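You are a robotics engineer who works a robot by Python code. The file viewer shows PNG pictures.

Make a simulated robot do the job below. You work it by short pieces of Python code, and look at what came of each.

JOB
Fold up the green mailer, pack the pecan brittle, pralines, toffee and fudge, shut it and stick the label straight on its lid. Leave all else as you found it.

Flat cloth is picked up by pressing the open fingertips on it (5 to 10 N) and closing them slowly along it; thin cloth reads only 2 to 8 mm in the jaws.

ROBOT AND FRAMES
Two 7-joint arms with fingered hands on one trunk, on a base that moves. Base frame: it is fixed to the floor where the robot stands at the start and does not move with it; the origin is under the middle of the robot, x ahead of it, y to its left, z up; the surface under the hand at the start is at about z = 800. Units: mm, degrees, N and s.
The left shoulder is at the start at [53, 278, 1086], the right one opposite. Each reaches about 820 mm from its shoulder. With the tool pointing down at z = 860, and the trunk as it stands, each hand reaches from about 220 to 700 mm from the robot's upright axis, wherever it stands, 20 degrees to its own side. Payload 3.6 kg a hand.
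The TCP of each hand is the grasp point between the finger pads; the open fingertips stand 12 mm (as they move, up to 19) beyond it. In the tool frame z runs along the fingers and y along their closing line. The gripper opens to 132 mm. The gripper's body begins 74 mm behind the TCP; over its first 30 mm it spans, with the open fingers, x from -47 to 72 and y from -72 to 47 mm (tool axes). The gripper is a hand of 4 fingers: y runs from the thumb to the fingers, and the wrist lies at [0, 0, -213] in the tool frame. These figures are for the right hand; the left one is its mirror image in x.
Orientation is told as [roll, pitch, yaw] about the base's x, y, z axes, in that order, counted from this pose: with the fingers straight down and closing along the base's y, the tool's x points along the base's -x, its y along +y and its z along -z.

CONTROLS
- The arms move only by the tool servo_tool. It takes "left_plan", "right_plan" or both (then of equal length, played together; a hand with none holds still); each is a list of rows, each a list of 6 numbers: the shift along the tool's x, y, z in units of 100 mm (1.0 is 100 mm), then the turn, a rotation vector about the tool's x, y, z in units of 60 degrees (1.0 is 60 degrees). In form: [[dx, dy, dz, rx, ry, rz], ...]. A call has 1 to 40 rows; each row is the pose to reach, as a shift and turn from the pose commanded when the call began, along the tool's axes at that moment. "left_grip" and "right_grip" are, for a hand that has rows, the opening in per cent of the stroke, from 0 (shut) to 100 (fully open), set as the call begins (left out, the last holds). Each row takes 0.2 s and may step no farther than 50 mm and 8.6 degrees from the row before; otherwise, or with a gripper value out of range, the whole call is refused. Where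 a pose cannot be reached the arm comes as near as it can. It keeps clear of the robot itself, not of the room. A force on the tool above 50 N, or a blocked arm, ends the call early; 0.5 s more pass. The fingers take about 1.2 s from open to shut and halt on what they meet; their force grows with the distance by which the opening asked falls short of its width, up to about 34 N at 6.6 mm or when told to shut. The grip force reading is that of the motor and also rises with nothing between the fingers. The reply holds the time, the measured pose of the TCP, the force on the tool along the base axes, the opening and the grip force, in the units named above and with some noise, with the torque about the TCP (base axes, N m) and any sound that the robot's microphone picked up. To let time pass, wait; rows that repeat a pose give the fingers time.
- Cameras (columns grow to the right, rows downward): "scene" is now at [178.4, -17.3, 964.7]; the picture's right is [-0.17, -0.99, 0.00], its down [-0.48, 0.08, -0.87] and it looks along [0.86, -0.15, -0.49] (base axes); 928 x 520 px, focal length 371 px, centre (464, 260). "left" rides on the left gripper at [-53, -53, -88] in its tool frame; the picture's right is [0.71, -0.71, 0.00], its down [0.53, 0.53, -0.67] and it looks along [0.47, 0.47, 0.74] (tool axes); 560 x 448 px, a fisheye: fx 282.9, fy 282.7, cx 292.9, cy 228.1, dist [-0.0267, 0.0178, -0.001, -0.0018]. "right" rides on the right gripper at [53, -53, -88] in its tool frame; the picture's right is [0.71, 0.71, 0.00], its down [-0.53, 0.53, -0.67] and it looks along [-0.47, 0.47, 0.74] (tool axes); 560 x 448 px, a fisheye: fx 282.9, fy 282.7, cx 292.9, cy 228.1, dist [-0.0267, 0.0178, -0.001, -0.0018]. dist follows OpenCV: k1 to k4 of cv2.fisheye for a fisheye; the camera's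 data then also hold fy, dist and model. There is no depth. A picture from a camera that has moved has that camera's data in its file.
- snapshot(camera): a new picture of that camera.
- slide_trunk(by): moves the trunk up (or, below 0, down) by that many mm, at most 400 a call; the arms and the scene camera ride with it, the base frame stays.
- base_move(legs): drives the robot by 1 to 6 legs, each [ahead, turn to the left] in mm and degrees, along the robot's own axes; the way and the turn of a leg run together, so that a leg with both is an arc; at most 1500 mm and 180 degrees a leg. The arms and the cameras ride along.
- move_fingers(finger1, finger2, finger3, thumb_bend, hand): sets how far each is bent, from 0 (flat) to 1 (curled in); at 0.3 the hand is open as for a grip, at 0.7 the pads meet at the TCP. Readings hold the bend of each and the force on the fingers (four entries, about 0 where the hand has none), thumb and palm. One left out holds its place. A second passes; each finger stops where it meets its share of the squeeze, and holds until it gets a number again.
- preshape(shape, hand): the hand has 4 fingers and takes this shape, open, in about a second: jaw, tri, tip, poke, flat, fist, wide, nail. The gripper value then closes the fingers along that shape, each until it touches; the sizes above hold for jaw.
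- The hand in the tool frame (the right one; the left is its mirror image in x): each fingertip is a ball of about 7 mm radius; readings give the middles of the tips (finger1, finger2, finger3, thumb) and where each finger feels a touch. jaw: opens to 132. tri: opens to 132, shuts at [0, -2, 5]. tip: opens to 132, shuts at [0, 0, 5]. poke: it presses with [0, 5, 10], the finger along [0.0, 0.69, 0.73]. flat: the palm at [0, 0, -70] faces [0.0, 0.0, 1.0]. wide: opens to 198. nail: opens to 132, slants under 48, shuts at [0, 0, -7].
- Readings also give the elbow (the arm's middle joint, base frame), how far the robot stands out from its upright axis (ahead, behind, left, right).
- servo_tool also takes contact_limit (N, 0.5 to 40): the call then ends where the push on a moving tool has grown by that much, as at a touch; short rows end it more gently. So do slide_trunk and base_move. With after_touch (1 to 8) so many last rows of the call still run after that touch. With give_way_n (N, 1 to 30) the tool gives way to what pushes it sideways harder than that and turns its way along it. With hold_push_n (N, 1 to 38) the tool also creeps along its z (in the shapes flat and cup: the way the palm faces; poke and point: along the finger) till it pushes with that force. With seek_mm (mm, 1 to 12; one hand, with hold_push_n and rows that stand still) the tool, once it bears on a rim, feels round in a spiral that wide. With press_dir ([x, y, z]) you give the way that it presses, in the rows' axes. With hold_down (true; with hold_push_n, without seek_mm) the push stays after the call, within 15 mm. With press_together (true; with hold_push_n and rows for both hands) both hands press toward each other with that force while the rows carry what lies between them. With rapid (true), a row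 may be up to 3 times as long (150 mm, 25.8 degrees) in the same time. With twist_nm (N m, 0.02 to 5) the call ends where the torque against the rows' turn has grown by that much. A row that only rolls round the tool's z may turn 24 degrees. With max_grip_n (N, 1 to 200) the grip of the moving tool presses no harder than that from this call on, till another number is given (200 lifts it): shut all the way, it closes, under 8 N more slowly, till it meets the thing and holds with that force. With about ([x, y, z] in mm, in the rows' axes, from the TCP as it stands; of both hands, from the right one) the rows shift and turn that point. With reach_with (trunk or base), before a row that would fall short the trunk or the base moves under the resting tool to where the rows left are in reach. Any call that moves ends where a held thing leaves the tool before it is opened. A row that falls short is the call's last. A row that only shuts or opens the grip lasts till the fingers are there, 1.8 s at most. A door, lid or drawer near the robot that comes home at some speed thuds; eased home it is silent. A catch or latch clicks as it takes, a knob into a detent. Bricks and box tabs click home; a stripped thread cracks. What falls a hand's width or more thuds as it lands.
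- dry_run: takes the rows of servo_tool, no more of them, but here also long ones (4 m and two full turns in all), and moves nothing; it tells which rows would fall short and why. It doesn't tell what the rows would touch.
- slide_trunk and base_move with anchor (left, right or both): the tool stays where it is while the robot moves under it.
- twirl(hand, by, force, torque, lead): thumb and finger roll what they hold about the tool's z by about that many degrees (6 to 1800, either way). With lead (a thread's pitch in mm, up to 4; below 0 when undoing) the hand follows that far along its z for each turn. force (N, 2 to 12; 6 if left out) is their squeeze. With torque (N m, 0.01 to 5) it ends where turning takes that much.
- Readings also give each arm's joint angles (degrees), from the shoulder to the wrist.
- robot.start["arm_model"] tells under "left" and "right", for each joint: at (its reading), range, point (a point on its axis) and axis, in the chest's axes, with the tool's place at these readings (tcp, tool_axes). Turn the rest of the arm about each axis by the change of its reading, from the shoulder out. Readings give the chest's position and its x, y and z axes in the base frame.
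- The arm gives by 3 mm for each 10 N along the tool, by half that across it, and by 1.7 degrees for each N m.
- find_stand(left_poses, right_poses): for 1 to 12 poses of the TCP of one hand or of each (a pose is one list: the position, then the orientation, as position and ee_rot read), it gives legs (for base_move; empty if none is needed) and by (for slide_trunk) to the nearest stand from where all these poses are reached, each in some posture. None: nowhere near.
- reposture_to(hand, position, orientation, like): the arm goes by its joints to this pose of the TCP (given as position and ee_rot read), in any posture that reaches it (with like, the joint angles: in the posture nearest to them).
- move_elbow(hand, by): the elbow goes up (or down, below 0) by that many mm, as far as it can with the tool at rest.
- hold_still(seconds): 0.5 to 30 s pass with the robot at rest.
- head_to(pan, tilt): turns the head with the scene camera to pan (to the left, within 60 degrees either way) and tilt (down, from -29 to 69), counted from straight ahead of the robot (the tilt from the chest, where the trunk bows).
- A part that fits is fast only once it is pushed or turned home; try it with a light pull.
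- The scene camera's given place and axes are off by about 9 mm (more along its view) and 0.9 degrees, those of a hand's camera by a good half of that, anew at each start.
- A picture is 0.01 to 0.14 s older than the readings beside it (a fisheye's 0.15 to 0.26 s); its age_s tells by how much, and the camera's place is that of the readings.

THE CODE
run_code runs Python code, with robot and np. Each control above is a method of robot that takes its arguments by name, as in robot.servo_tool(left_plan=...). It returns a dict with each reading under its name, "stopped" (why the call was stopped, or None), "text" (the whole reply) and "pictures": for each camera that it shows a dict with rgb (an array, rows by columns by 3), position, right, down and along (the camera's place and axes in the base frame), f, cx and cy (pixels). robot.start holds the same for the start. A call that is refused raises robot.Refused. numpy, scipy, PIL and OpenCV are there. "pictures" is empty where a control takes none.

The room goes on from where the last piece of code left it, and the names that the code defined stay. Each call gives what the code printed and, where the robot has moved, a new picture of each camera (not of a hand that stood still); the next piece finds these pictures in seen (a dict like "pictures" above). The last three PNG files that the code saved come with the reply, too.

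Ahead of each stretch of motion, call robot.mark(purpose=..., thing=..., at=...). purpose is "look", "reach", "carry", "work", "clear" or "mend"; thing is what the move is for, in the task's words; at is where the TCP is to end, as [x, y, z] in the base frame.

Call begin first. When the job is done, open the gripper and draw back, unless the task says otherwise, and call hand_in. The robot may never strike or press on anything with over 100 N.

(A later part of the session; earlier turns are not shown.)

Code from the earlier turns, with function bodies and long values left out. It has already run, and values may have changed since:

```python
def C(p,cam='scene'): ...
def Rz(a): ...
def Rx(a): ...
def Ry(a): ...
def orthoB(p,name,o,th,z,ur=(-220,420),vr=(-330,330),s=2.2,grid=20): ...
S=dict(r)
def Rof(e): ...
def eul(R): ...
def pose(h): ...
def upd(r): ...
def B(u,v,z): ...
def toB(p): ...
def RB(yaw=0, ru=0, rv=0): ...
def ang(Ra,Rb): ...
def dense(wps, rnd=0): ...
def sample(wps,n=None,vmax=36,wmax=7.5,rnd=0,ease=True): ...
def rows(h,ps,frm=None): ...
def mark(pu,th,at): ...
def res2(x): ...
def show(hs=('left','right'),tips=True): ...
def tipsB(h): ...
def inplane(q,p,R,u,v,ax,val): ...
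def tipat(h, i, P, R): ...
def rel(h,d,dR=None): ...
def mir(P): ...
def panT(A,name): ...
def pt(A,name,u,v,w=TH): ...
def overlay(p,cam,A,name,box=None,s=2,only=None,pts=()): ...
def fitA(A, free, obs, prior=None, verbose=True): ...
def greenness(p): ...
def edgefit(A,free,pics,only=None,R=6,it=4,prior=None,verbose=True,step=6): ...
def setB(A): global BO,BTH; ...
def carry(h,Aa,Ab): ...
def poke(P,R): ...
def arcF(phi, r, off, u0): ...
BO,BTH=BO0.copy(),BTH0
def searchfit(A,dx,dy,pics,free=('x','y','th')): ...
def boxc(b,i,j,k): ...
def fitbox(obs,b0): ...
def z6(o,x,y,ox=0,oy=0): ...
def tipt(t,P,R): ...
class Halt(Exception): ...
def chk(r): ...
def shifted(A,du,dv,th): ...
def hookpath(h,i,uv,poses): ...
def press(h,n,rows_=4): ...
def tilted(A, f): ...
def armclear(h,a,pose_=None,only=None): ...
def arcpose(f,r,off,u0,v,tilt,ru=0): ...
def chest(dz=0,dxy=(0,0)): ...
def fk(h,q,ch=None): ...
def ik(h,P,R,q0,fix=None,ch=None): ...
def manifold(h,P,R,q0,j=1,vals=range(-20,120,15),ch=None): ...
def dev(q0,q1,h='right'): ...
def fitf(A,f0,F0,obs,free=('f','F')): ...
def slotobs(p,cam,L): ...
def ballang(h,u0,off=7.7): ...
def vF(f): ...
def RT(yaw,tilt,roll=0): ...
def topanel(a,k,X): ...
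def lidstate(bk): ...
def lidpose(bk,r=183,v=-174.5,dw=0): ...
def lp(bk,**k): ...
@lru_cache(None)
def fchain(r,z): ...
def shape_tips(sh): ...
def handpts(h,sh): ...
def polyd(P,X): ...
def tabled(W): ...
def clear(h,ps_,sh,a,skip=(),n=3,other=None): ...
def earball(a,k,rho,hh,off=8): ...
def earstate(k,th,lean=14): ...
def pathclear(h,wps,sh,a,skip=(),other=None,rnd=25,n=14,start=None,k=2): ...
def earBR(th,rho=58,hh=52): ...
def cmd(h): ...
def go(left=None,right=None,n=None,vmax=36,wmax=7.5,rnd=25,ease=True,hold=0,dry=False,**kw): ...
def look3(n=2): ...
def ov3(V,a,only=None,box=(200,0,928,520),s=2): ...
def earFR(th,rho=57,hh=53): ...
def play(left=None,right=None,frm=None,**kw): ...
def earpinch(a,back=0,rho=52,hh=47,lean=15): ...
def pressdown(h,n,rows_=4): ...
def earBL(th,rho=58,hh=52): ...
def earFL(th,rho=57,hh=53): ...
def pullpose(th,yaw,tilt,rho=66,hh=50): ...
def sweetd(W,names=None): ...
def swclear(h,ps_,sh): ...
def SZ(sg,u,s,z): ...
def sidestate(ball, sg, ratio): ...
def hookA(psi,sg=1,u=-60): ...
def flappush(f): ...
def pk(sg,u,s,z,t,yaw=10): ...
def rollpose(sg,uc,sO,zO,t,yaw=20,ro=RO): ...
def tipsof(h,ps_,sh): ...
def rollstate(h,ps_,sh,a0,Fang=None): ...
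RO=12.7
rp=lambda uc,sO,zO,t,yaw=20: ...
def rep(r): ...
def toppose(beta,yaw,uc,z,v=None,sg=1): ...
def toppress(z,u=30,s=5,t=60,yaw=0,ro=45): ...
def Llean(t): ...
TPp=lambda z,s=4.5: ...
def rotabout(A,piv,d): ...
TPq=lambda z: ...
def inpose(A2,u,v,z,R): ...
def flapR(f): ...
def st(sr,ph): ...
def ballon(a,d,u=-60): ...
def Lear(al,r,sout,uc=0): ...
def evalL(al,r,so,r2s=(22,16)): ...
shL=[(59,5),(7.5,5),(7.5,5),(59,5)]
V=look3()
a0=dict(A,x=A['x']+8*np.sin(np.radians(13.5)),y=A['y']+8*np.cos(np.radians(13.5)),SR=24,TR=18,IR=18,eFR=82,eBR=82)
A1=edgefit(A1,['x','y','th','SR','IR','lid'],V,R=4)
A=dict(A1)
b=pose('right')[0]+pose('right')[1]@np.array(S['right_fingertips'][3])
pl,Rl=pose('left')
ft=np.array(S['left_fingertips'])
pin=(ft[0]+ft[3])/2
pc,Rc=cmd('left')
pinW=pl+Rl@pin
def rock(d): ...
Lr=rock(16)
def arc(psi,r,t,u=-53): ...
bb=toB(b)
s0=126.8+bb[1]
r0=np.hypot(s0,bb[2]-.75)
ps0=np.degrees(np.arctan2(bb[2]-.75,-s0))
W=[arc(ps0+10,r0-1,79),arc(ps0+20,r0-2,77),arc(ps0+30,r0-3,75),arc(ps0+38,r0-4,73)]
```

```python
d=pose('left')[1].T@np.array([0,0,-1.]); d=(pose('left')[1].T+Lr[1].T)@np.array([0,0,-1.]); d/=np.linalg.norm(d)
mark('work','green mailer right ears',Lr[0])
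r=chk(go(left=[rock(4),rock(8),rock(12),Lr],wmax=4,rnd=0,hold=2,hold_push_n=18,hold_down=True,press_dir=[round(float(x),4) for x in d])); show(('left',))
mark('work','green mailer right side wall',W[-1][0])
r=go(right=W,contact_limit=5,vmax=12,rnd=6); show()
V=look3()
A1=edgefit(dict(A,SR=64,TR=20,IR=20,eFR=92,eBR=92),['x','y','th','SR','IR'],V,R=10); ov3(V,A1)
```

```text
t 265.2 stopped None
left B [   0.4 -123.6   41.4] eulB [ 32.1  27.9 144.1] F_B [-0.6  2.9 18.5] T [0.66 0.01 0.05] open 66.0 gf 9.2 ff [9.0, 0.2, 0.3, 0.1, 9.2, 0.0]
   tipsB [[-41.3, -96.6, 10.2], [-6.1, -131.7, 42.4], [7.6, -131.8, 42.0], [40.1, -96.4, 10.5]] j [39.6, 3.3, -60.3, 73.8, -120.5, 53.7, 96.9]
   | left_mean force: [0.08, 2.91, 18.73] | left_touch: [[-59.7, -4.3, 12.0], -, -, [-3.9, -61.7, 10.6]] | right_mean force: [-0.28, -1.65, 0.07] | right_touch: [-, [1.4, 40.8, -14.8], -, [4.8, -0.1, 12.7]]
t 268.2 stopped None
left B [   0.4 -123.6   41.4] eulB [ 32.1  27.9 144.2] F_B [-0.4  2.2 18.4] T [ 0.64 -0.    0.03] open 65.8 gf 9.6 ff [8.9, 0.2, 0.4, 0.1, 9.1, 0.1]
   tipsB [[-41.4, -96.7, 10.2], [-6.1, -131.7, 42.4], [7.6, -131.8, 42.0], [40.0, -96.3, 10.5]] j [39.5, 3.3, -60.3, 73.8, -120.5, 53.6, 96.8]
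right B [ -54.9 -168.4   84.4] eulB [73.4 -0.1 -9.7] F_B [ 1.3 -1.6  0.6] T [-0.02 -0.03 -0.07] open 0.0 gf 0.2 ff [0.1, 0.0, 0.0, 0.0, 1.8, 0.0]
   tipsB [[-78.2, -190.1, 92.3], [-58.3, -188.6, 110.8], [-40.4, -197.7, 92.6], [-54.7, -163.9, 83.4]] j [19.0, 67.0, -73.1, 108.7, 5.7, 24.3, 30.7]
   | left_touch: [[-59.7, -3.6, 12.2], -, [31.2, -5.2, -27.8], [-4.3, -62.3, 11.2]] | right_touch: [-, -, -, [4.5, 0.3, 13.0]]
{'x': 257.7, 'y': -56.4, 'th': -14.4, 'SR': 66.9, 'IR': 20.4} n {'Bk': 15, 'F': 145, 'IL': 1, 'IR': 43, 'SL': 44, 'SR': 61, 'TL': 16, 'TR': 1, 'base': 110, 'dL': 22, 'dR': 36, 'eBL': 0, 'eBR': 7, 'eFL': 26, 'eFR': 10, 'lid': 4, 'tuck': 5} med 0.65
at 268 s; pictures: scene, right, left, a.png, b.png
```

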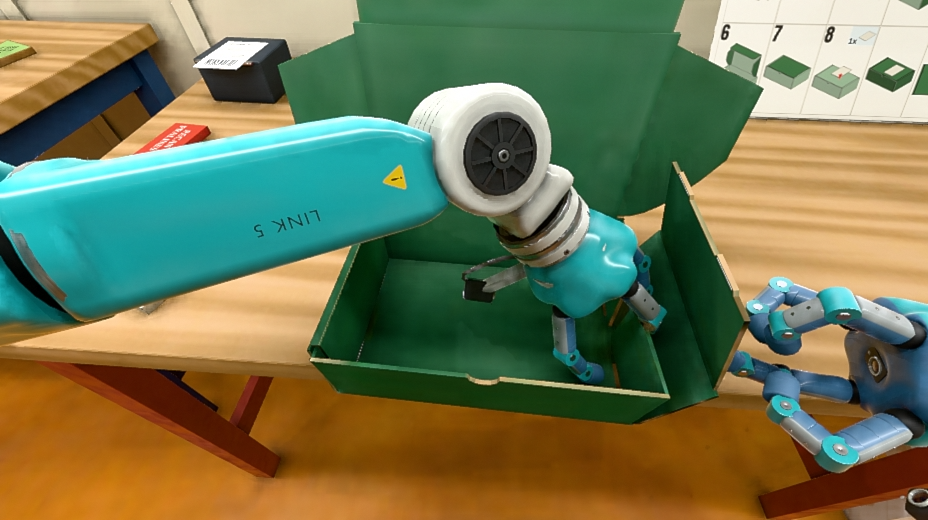

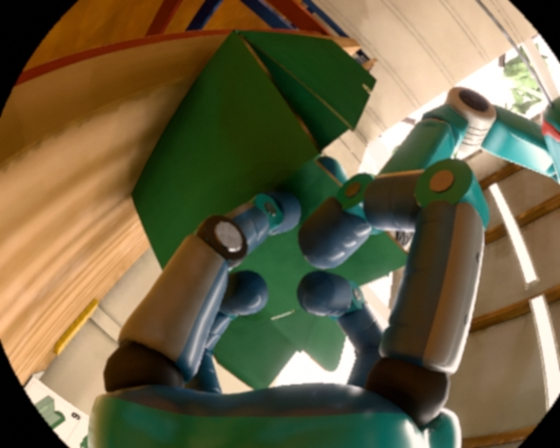

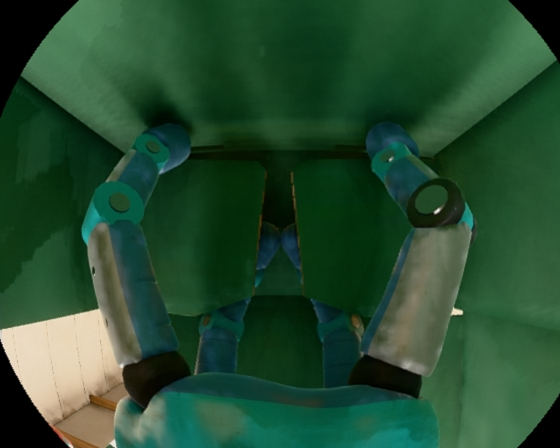

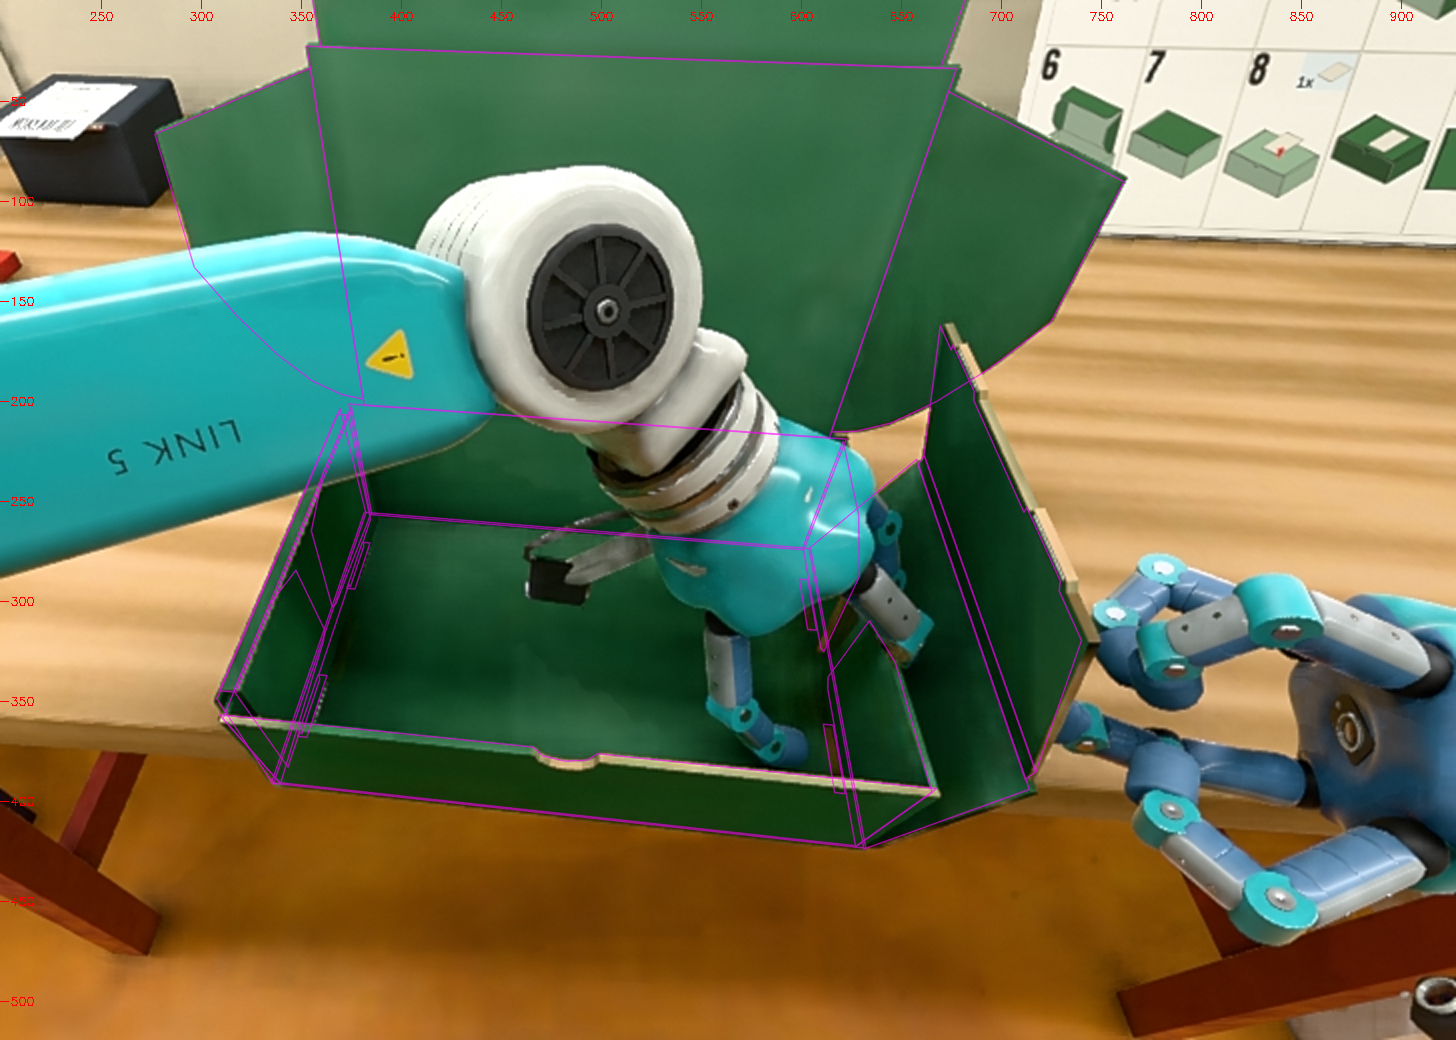

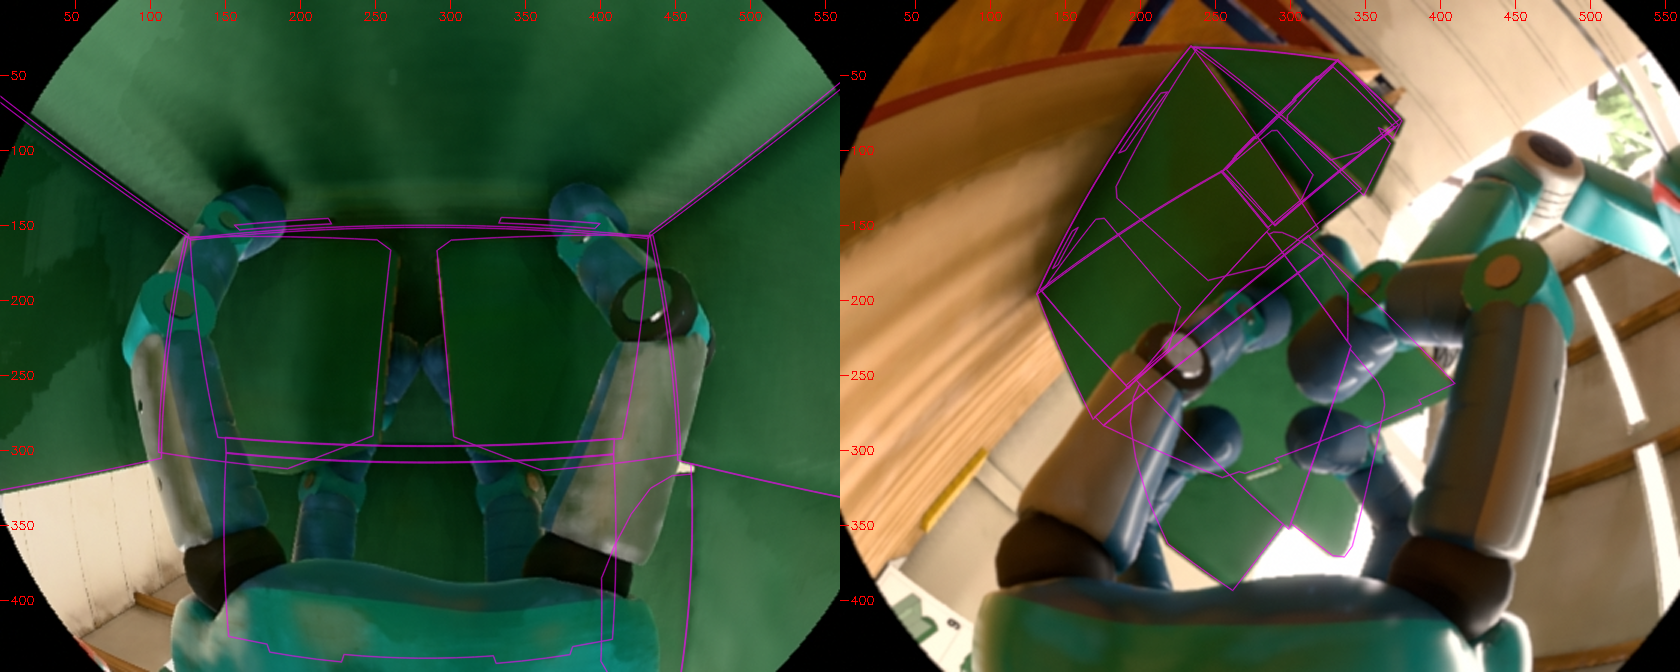

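```python
A=dict(A1); setB(A)
Arel=dict(A,SR=39,TR=20,IR=20,eFR=82,eBR=82)
Rrel=arc(38.5,93,78)
print(clear('right',Rrel,'poke',Arel,n=3))
pl,Rl=pose('left')
L1=(pl+Rz(BTH)@np.array([0,2,42]),RB(135,ru=-40)); L2=(B(3,-55,84),RB(135,ru=-24)); L3=(B(5,30,45),RB(135,ru=-4)); L4=(B(5,36,16),RB(135))
pathclear('left',[L1,L2,L3,L4],45,Arel,n=14,rnd=25,k=3)
print(go(left=[L1,L2,L3,L4],dry=True))
shR=[(19,-27),(48,5),(19,-27),(RO,5)]
for t in(75,45,15,0,-12):
    P_=rollpose(-1,-15,-9,62,t,yaw=12); a=rollstate('right',P_,shR,dict(A,eFR=90,eBR=90))
    print(t,round(a['TR']*2),a['F'],clear('right',P_,shR,a,skip=[('tip1','IR'),('f1','IR'),('tip3','SR'),('tip3','eFR'),('tip3','eBR')],n=5,other=('left',L4,45)),[x for x in clear('right',P_,shR,a,n=20,other=('left',L4,45)) if x[1]=='other'])
```

```text
[(0.0, 'IR', 'tip3'), (1.3, 'TR', 'tip3'), (7.0, 'SR', 'tip3')]
  0 [   0. -123.   58.] [(5.7, 'eBR', 'f2l2'), (6.4, 'eFR', 'f1l2'), (28.3, 'base', 'tip3')]
  1 [   0. -119.   73.] [(9.3, 'eBR', 'tip2'), (9.8, 'eFR', 'tip1'), (37.9, 'Bk', 'f3l1')]
  2 [   1. -106.   82.] [(12.2, 'eBR', 'tip2'), (13.1, 'eFR', 'tip1'), (38.5, 'lid', 'f3l1')]
  3 [  2. -92.  84.] [(16.2, 'eBR', 'tip2'), (17.4, 'eFR', 'tip1'), (38.4, 'lid', 'f3l1')]
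  4 [  2. -78.  84.] [(25.1, 'eBR', 'tip2'), (26.4, 'eFR', 'tip1'), (38.2, 'lid', 'f3l1')]
  5 [  3. -63.  83.] [(36.3, 'eBR', 'tip2'), (37.6, 'eFR', 'tip1'), (37.9, 'lid', 'f3l1')]
  6 [  3. -49.  80.] [(37.5, 'lid', 'f3l1'), (38.6, 'Bk', 'f3l1'), (42.8, 'tuck', 'wrist')]
  7 [  3. -34.  75.] [(36.8, 'lid', 'f3l1'), (37.8, 'Bk', 'f3l1'), (42.4, 'tuck', 'wrist')]
  8 [  4. -20.  68.] [(36.0, 'lid', 'f3l1'), (36.6, 'Bk', 'f3l1'), (41.9, 'tuck', 'wrist')]
  9 [ 4. -5. 61.] [(35.2, 'lid', 'f3l1'), (35.5, 'Bk', 'f3l1'), (41.4, 'tuck', 'wrist')]
  10 [ 5.  9. 54.] [(34.4, 'Bk', 'f3l1'), (34.4, 'lid', 'f3l1'), (36.7, 'base', 'tip0')]
  11 [ 5. 22. 45.] [(28.7, 'base', 'tip0'), (30.5, 'table', 'tip0'), (33.5, 'Bk', 'f3l1')]
  12 [ 5. 32. 32.] [(17.3, 'base', 'tip0'), (19.0, 'table', 'tip0'), (28.6, 'IL', 'cam')]
  13 [ 5. 36. 16.] [(2.2, 'base', 'tip0'), (4.0, 'table', 'tip0'), (15.9, 'IL', 'cam')]
every row is in reach
left fingertips at the last pose, as now bent (base frame): [[243.0, 27.0, 809.0], [264.0, -28.0, 810.0], [277.0, -31.0, 809.0], [321.0, 6.0, 808.0]]
75 21 85.5 [(6.0, 'SR', 'f3l2'), (9.5, 'eFR', 'f3l2'), (12.2, 'TR', 'tip3'), (16.3, 'IR', 'f0l2'), (24.3, 'eBR', 'f3l2')] [(107.2, 'other', 'tip1')]
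45 68 85.5 [(6.3, 'TR', 'f0l2'), (6.4, 'SR', 'f0l2'), (7.1, 'IR', 'f0l2'), (10.9, 'eFR', 'f3l2'), (22.3, 'F', 'f0l1')] [(80.9, 'other', 'tip1')]
15 108 85.5 [(-0.8, 'IR', 'f0l2'), (-0.8, 'TR', 'f0l2'), (3.1, 'SR', 'f0l2'), (5.7, 'eFR', 'f0l2'), (16.6, 'eBR', 'f2l2')] [(60.1, 'other', 'f1l2')]
0 124 85.5 [(-1.1, 'IR', 'f0l2'), (-1.1, 'TR', 'f0l2'), (1.9, 'SR', 'f2l2'), (5.2, 'eFR', 'f0l2'), (10.7, 'eBR', 'f2l2')] [(49.5, 'other', 'wrist')]
-12 135 85.5 [(-2.8, 'TR', 'f2l2'), (-2.4, 'SR', 'f2l2'), (-1.3, 'IR', 'f2l2'), (4.7, 'other', 'wrist'), (5.9, 'eBR', 'f2l2')] [(4.7, 'other', 'wrist')]
at 268 s; pictures: scene
```

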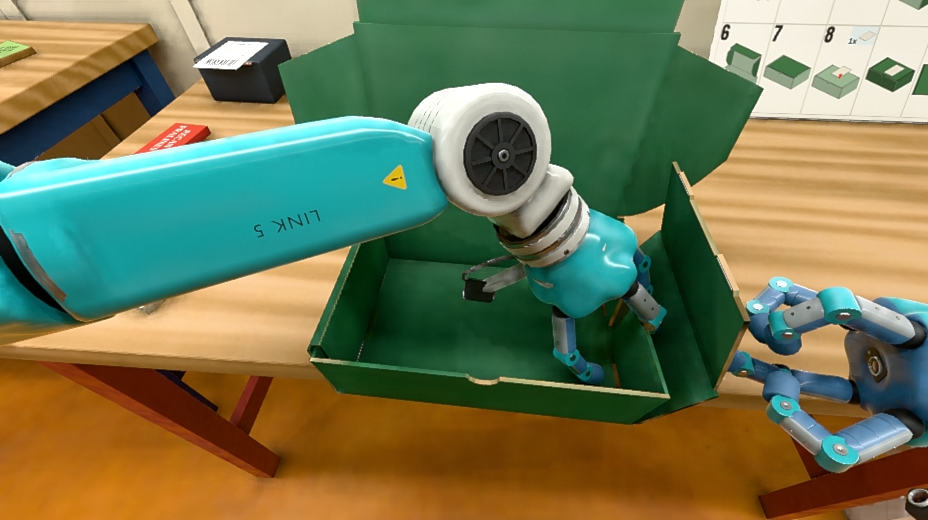

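```python
L3=(B(5,52,50),RB(135,ru=-3)); L4=(B(5,58,17),RB(135))
pathclear('left',[L4],45,Arel,n=3,start=L3,k=3)
mark('clear','green mailer right side wall',Rrel[0])
r=chk(go(right=[arc(54,91,76),Rrel],vmax=16,rnd=6))
mark('reach','green mailer',L4[0])
r=chk(go(left=[L1,L2,L3,L4],left_grip=45,vmax=26))
mark('work','green mailer',L4[0])
r=press('left',22); show()
V=look3()
A1=edgefit(Arel,['x','y','th','SR','IR','lid'],V,R=10); ov3(V,A1)
```

```text
0 [ 5. 54. 39.] [(16.7, 'IL', 'f0l1'), (17.2, 'TL', 'f0l1'), (19.7, 'eBL', 'f3l1')]
  1 [ 5. 56. 28.] [(13.8, 'base', 'tip0'), (15.3, 'IL', 'f0l1'), (15.5, 'table', 'tip0')]
  2 [ 5. 58. 17.] [(3.2, 'base', 'tip0'), (5.0, 'table', 'tip0'), (13.9, 'IL', 'f3l1')]
t 273.5 stopped None
left B [ 7.8 57.5 14.8] eulB [  0.5   0.2 134.7] F_B [-3.7  4.4 22.4] T [0.26 0.03 0.01] open 60.1 gf 0.0 ff [6.9, 4.7, 3.1, 0.1, 8.1, 0.0]
   tipsB [[-17.5, 82.1, 9.8], [-19.6, 31.5, 11.2], [33.2, 31.7, 10.1], [34.0, 83.0, 9.7]] j [49.4, 15.4, -70.8, 82.6, -128.7, 83.8, 111.3]
right B [ -52.8 -206.3   59.6] eulB [77.9 -0.3 -9.9] F_B [ 0.6 -0.4  0.4] T [-0.01 -0.01 -0.02] open 0.0 gf 0.1 ff [0.1, 0.1, 0.0, 0.0, 0.9, 0.0]
   tipsB [[-76.3, -228.4, 65.4], [-56.7, -228.4, 84.3], [-38.4, -236.2, 65.8], [-51.6, -201.6, 58.3]] j [14.6, 65.0, -71.1, 97.3, 6.1, 38.4, 27.5]
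   | left_mean force: [-0.82, 3.76, 17.57] | left_touch: [[-35.9, -1.3, 11.7], [-0.6, 38.0, 13.5], [35.9, -1.7, 11.8], [-0.4, -38.6, 12.1]] | right_mean force: [-0.38, -0.88, -0.36] | right_touch: [-, -, -, [4.3, -0.3, 13.5]]
{'x': 259.0, 'y': -53.1, 'th': -15.0, 'SR': 34.9, 'IR': 12.9, 'lid': -1.4} n {'Bk': 2, 'F': 144, 'IL': 7, 'IR': 54, 'SL': 96, 'SR': 38, 'TL': 22, 'TR': 1, 'base': 110, 'dL': 22, 'dR': 34, 'eBL': 6, 'eBR': 9, 'eFL': 24, 'eFR': 4, 'lid': 5, 'tuck': 4} med 0.73
at 274 s; pictures: scene, right, left, a.png, b.png
```

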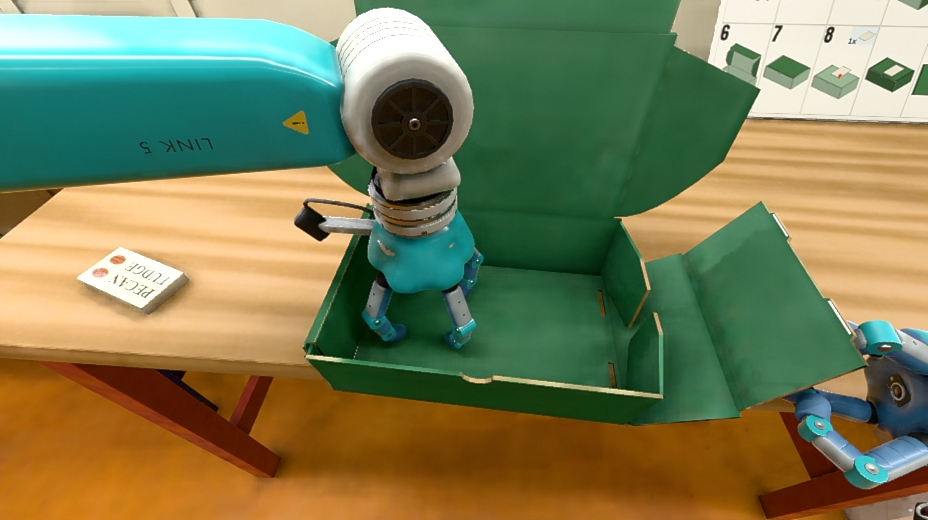

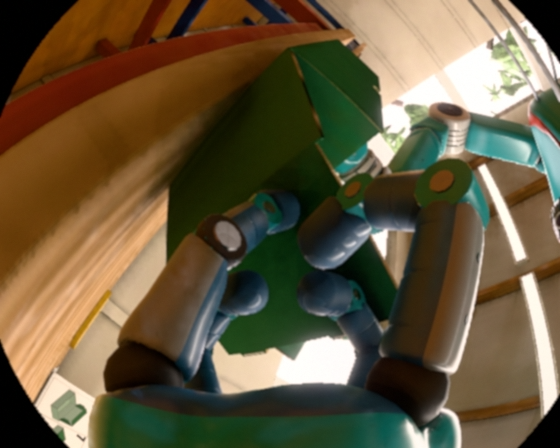

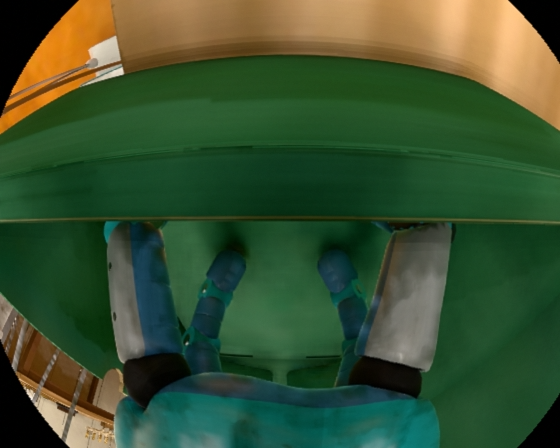

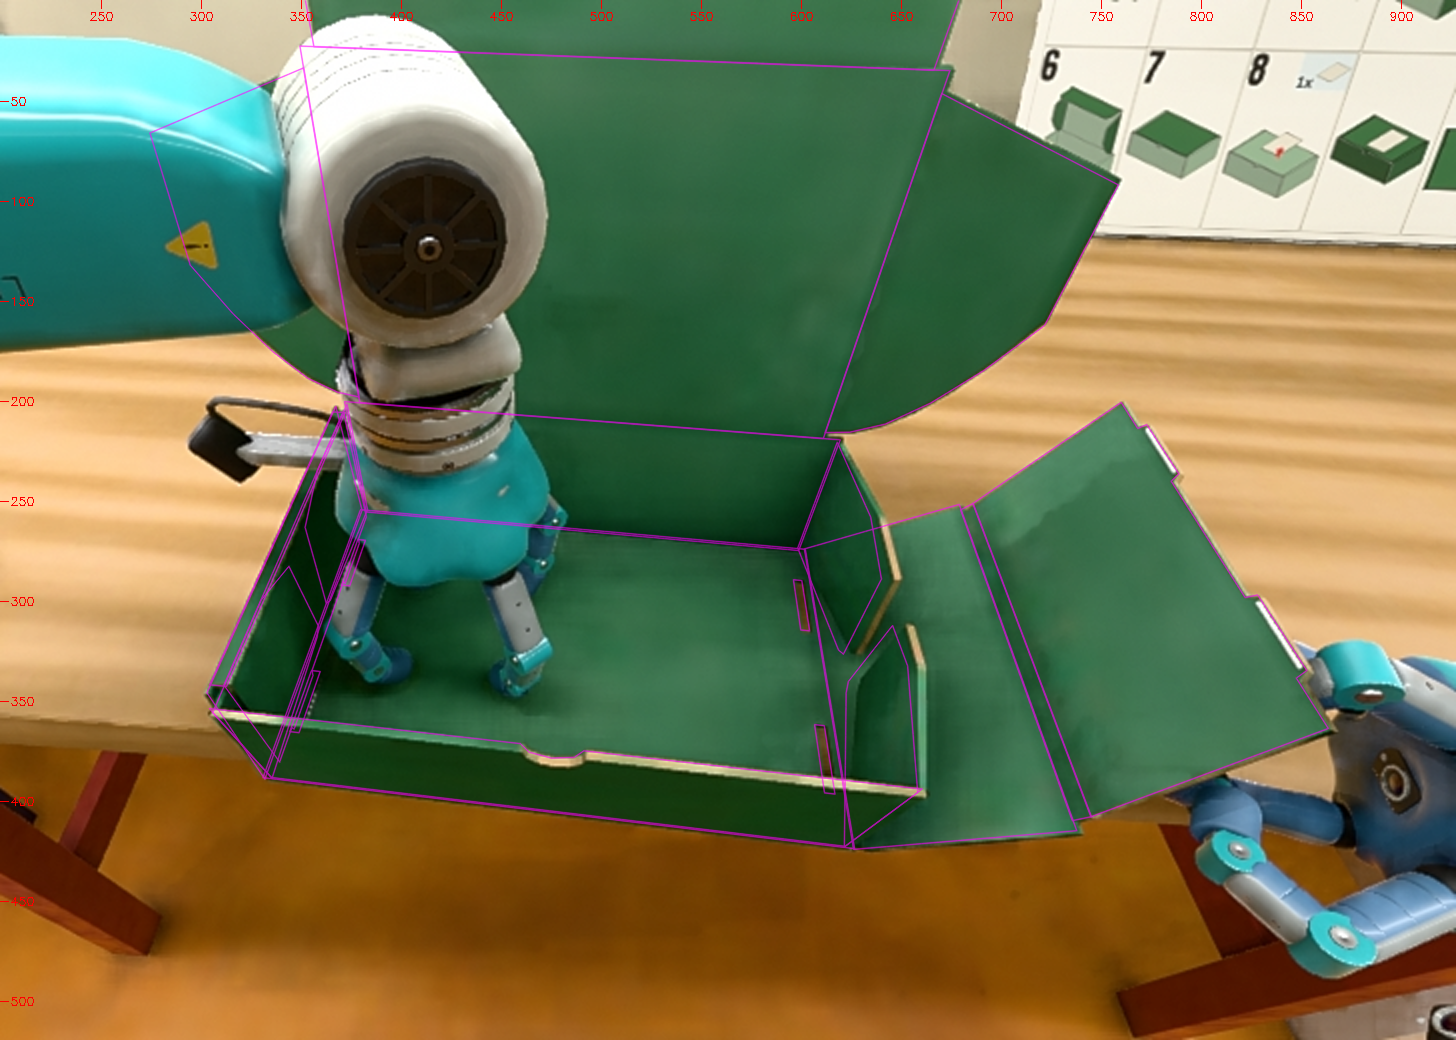

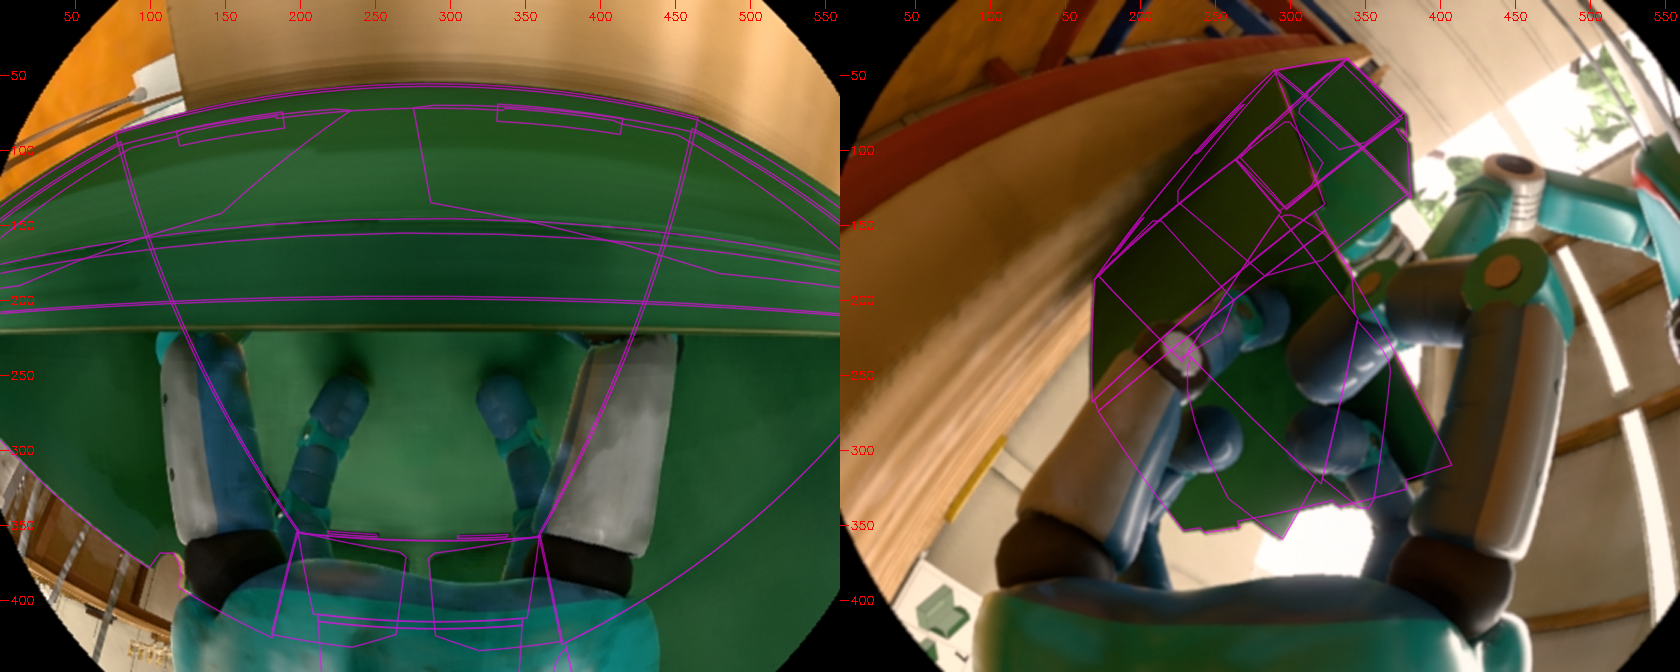

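```python
A=dict(A1,eFR=76,eBR=76); setB(A)
b=toB(pose('right')[0]+pose('right')[1]@np.array(S['right_fingertips'][3])); s0=126.8+b[1]; r0=np.hypot(s0,b[2]-.75); ps0=np.degrees(np.arctan2(b[2]-.75,-s0)); print(b,r0,ps0)
W=[arc(47,r0-0.5,78,-50),arc(58,r0-2,77,-46),arc(70,r0-4,76,-40),arc(81,r0-6,75,-33)]
mark('work','green mailer right side wall',W[-1][0])
r=go(right=W,contact_limit=5,vmax=12,rnd=6); show()
V=look3()
A1=edgefit(dict(A,SR=80,TR=19,IR=19,eFR=88,eBR=88),['x','y','th','SR','IR'],V,R=10); ov3(V,A1)
```

```text
[ -49.88 -205.66   58.26] 97.60164383388341 36.10263620258774
t 277.0 stopped None
left B [ 6.2 55.1 15.5] eulB [  0.5   0.1 135.3] F_B [-0.4  3.2 20.2] T [0.26 0.16 0.04] open 59.8 gf 0.1 ff [12.1, 2.0, 4.5, 0.0, 2.7, 0.0]
   tipsB [[-21.1, 81.5, 10.5], [-18.8, 30.3, 10.9], [32.3, 29.0, 10.4], [32.4, 81.1, 10.6]] j [49.5, 15.4, -70.7, 82.5, -128.5, 83.9, 111.2]
right B [ -34.2 -148.8   92.2] eulB [ 75.    0.1 -10.1] F_B [-1.1 -1.2  1.2] T [-0.03 -0.01  0.03] open 0.0 gf 0.0 ff [0.0, 0.0, 0.0, 0.0, 1.8, 0.0]
   tipsB [[-57.7, -170.6, 99.5], [-37.8, -169.7, 118.0], [-19.9, -178.4, 99.6], [-33.1, -144.2, 90.6]] j [20.8, 63.5, -72.0, 107.8, 6.7, 22.1, 31.9]
   | left_touch: [[-37.4, -1.2, 12.5], [0.0, 36.0, 12.8], [37.2, -0.3, 12.8], [0.0, -38.6, 11.3]] | right_touch: [-, -, -, [3.7, -0.4, 13.7]]
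{'x': 258.8, 'y': -53.3, 'th': -14.9, 'SR': 76.7, 'IR': 24.6} n {'Bk': 6, 'F': 129, 'IL': 6, 'IR': 25, 'SL': 89, 'SR': 71, 'TL': 23, 'TR': 18, 'base': 113, 'dL': 11, 'dR': 32, 'eBL': 7, 'eBR': 16, 'eFL': 22, 'eFR': 10, 'lid': 2, 'tuck': 5} med 0.67
at 277 s; pictures: scene, right, a.png, b.png
```

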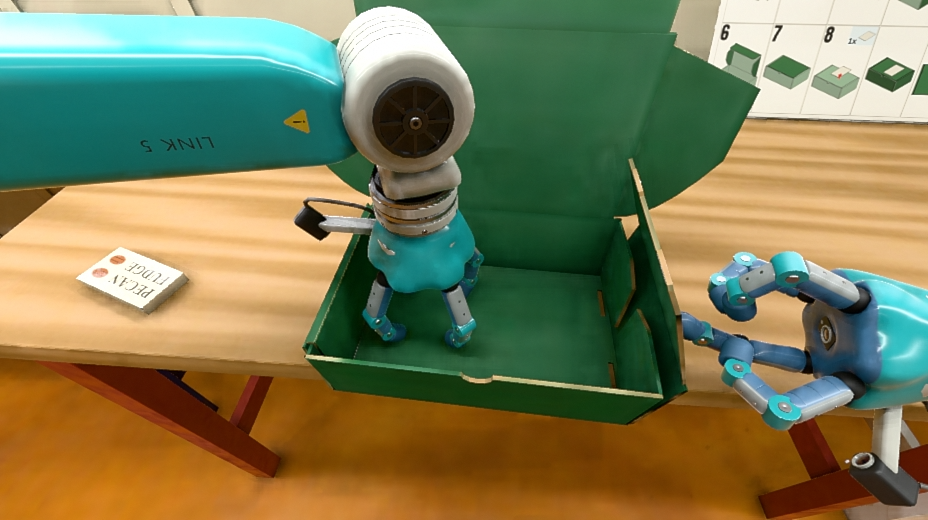

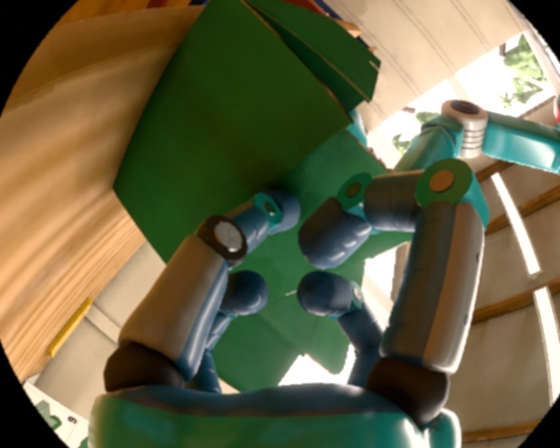

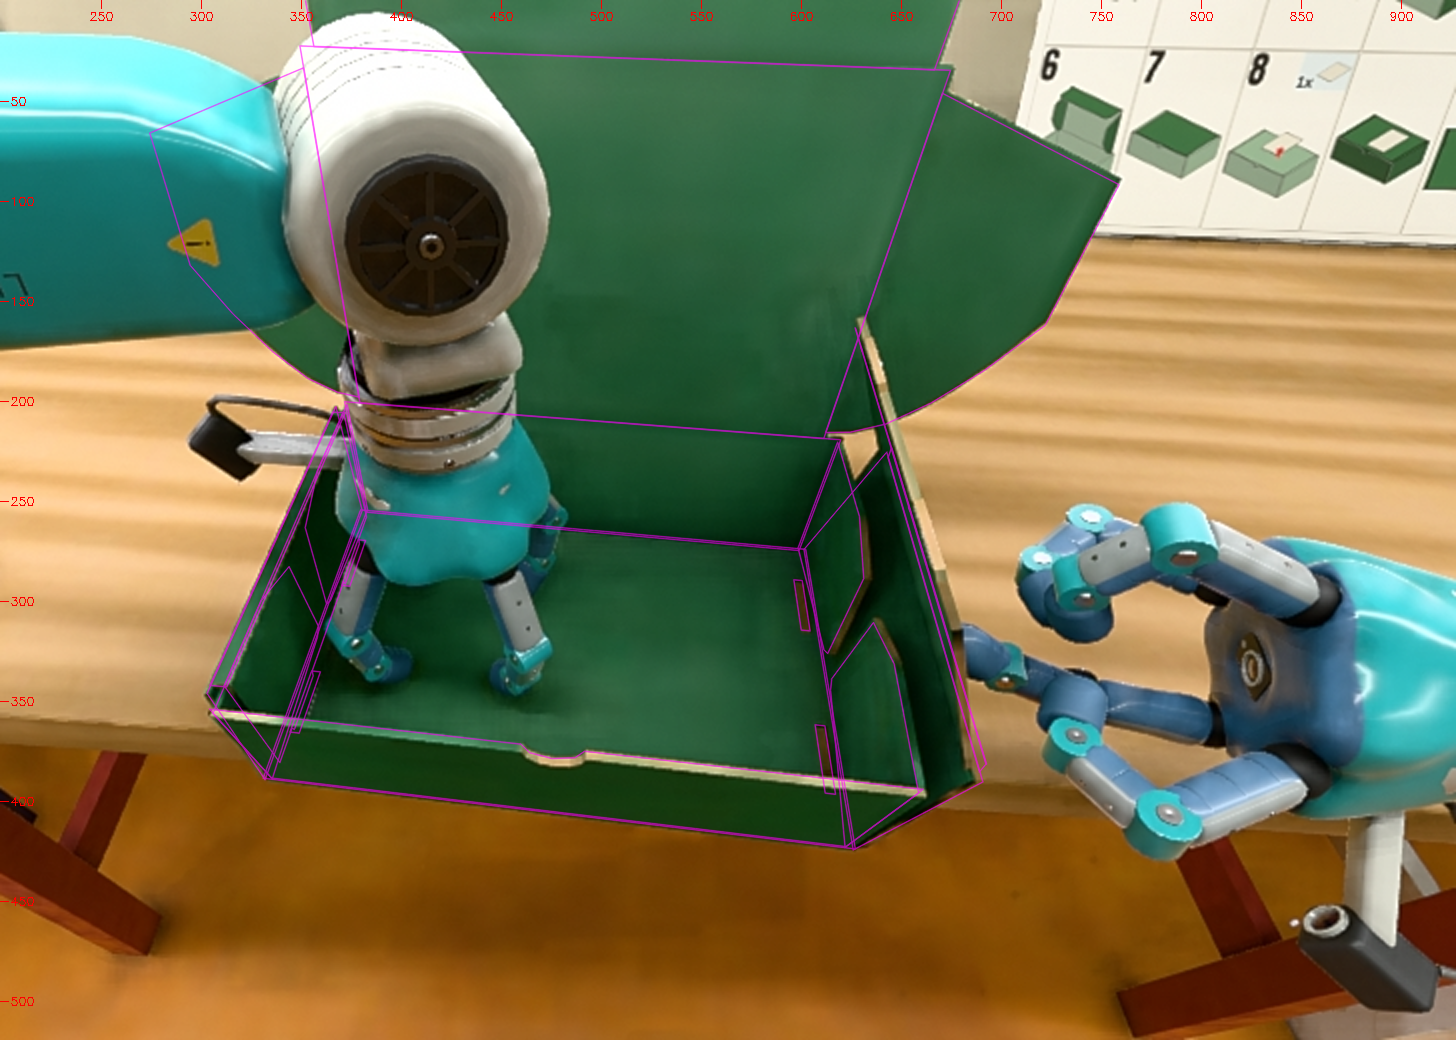

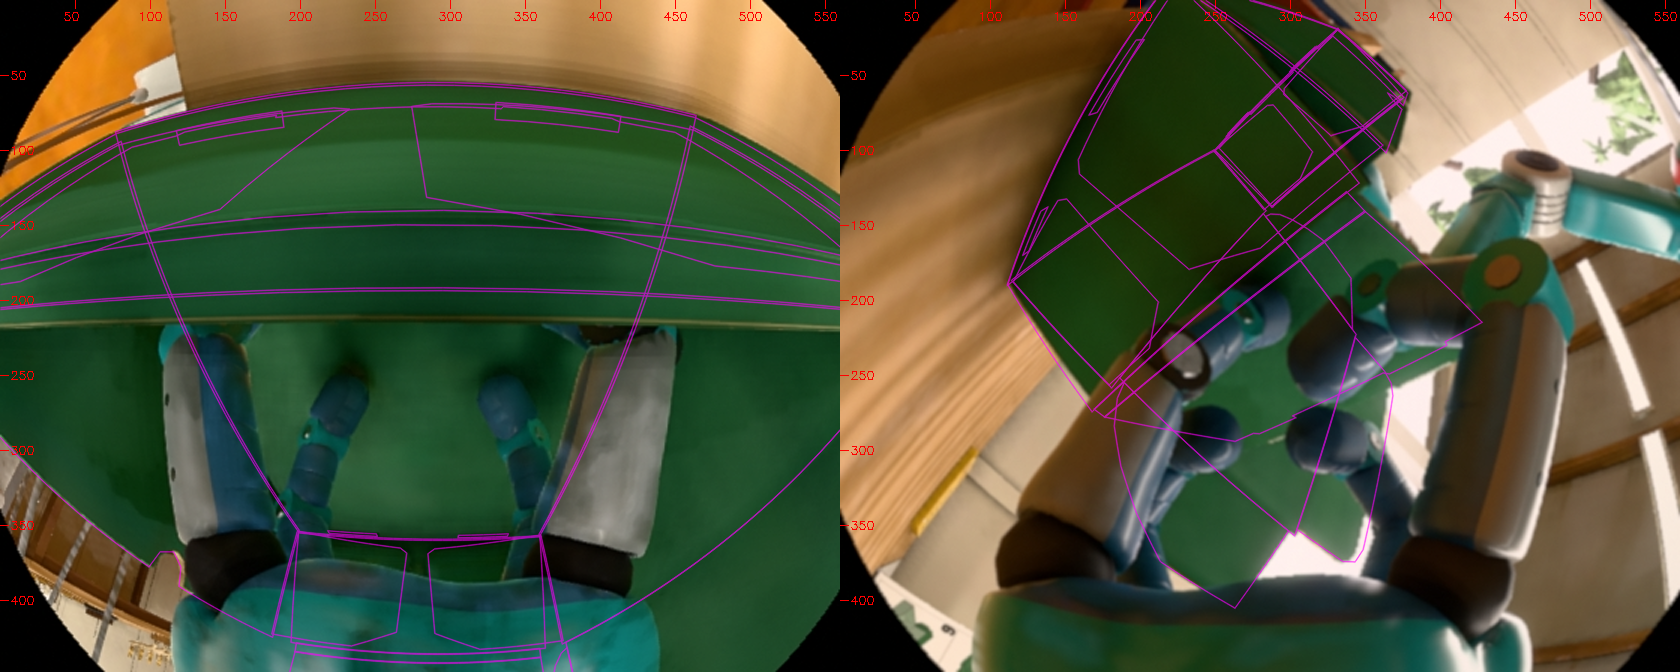

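```python
A=dict(A1); setB(A)
W=[pk(-1,-25,-16,81,75,11),pk(-1,-14,-10.5,74,75,12)]
mark('work','green mailer right inner wall',W[-1][0])
r=chk(go(right=W,contact_limit=6,vmax=12,rnd=4)); show(('right',))
for i in range(3):
    r=upd(robot.move_fingers(finger2=0.45,thumb_bend=0.67,hand='right')); print(S['right_bend'],S['right_finger forces'],S['time_s'])
    if S['right_bend'][1]<0.49: break
show(); print(S['right_fingertips'])
V=look3()
A1=edgefit(dict(A,SR=85,TR=19,IR=19,eFR=89,eBR=89),['x','y','th','SR','IR'],V,R=8); ov3(V,A1)
```

```text
t 278.7 stopped None
right B [ -16.2 -143.1   75.8] eulB [ 75.2  -0.  -12.2] F_B [-1.2 -1.7  1.2] T [-0.   -0.02 -0.01] open 0.0 gf 0.2 ff [0.0, 0.1, 0.1, 0.1, 1.6, 0.0]
   tipsB [[-40.4, -164.0, 83.0], [-20.5, -163.9, 101.6], [-2.9, -173.2, 83.1], [-15.3, -136.7, 72.2]] j [20.9, 59.7, -71.2, 102.7, 7.1, 22.6, 31.6]
   | left_touch: [[-36.9, -1.2, 13.0], [-1.2, 37.2, 12.5], [37.4, -1.0, 13.1], [-1.6, -39.5, 12.1]] | right_touch: [-, -, -, [4.6, -2.8, 15.9]]
[0.77, 0.6, 0.77, 0.31] [0.0, 0.9, 0.1, 0.0, 0.0, 0.0] 280.0
[0.77, 0.45, 0.77, 0.65] [0.0, 0.0, 0.1, 0.1, 1.0, 0.1] 281.7
t 281.7 stopped None
left B [ 6.6 55.  15.4] eulB [  0.6   0.3 135.1] F_B [-1.3  3.5 21.3] T [0.19 0.19 0.01] open 60.9 gf 0.0 ff [9.8, 4.2, 3.6, 0.0, 3.3, 0.0]
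   tipsB [[-20.6, 81.4, 10.3], [-19.7, 29.3, 11.1], [32.7, 28.8, 10.4], [33.3, 81.4, 10.1]] j [49.4, 15.4, -70.7, 82.6, -128.5, 83.7, 111.1]
right B [ -15.7 -142.8   75.7] eulB [ 75.4   0.  -12.2] F_B [ 0.4 -1.6  0.3] T [ 0.01 -0.03  0.  ] open 16.8 gf 0.2 ff [0.0, 0.0, 0.1, 0.1, 1.0, 0.1]
   tipsB [[-39.5, -164.7, 82.7], [-12.9, -130.5, 122.6], [-2.5, -172.9, 82.9], [-16.9, -146.2, 68.3]] j [21.0, 59.7, -71.2, 102.7, 7.1, 22.6, 31.6]
   | left_mean force: [-0.7, 2.95, 21.79] | left_touch: [[-36.5, -2.6, 12.2], [-0.9, 37.2, 12.7], [37.2, -2.0, 13.1], [-0.3, -38.6, 12.1]] | right_mean force: [-0.39, -1.13, 0.06] | right_touch: [-, -, -, [4.0, -5.0, 4.4]]
[[18.6, 0.1, -27.3], [-0.2, 48.6, 0.4], [-19.3, 0.3, -27.6], [0.4, -8.1, -1.6]]
{'x': 259.2, 'y': -52.6, 'th': -15.1, 'SR': 79.6, 'IR': 81.6} n {'Bk': 2, 'F': 126, 'IL': 5, 'IR': 12, 'SL': 89, 'SR': 60, 'TL': 22, 'TR': 10, 'base': 109, 'dL': 12, 'dR': 35, 'eBL': 5, 'eBR': 23, 'eFL': 23, 'eFR': 15, 'lid': 3, 'tuck': 5} med 0.58
at 282 s; pictures: scene, right, a.png, b.png
```

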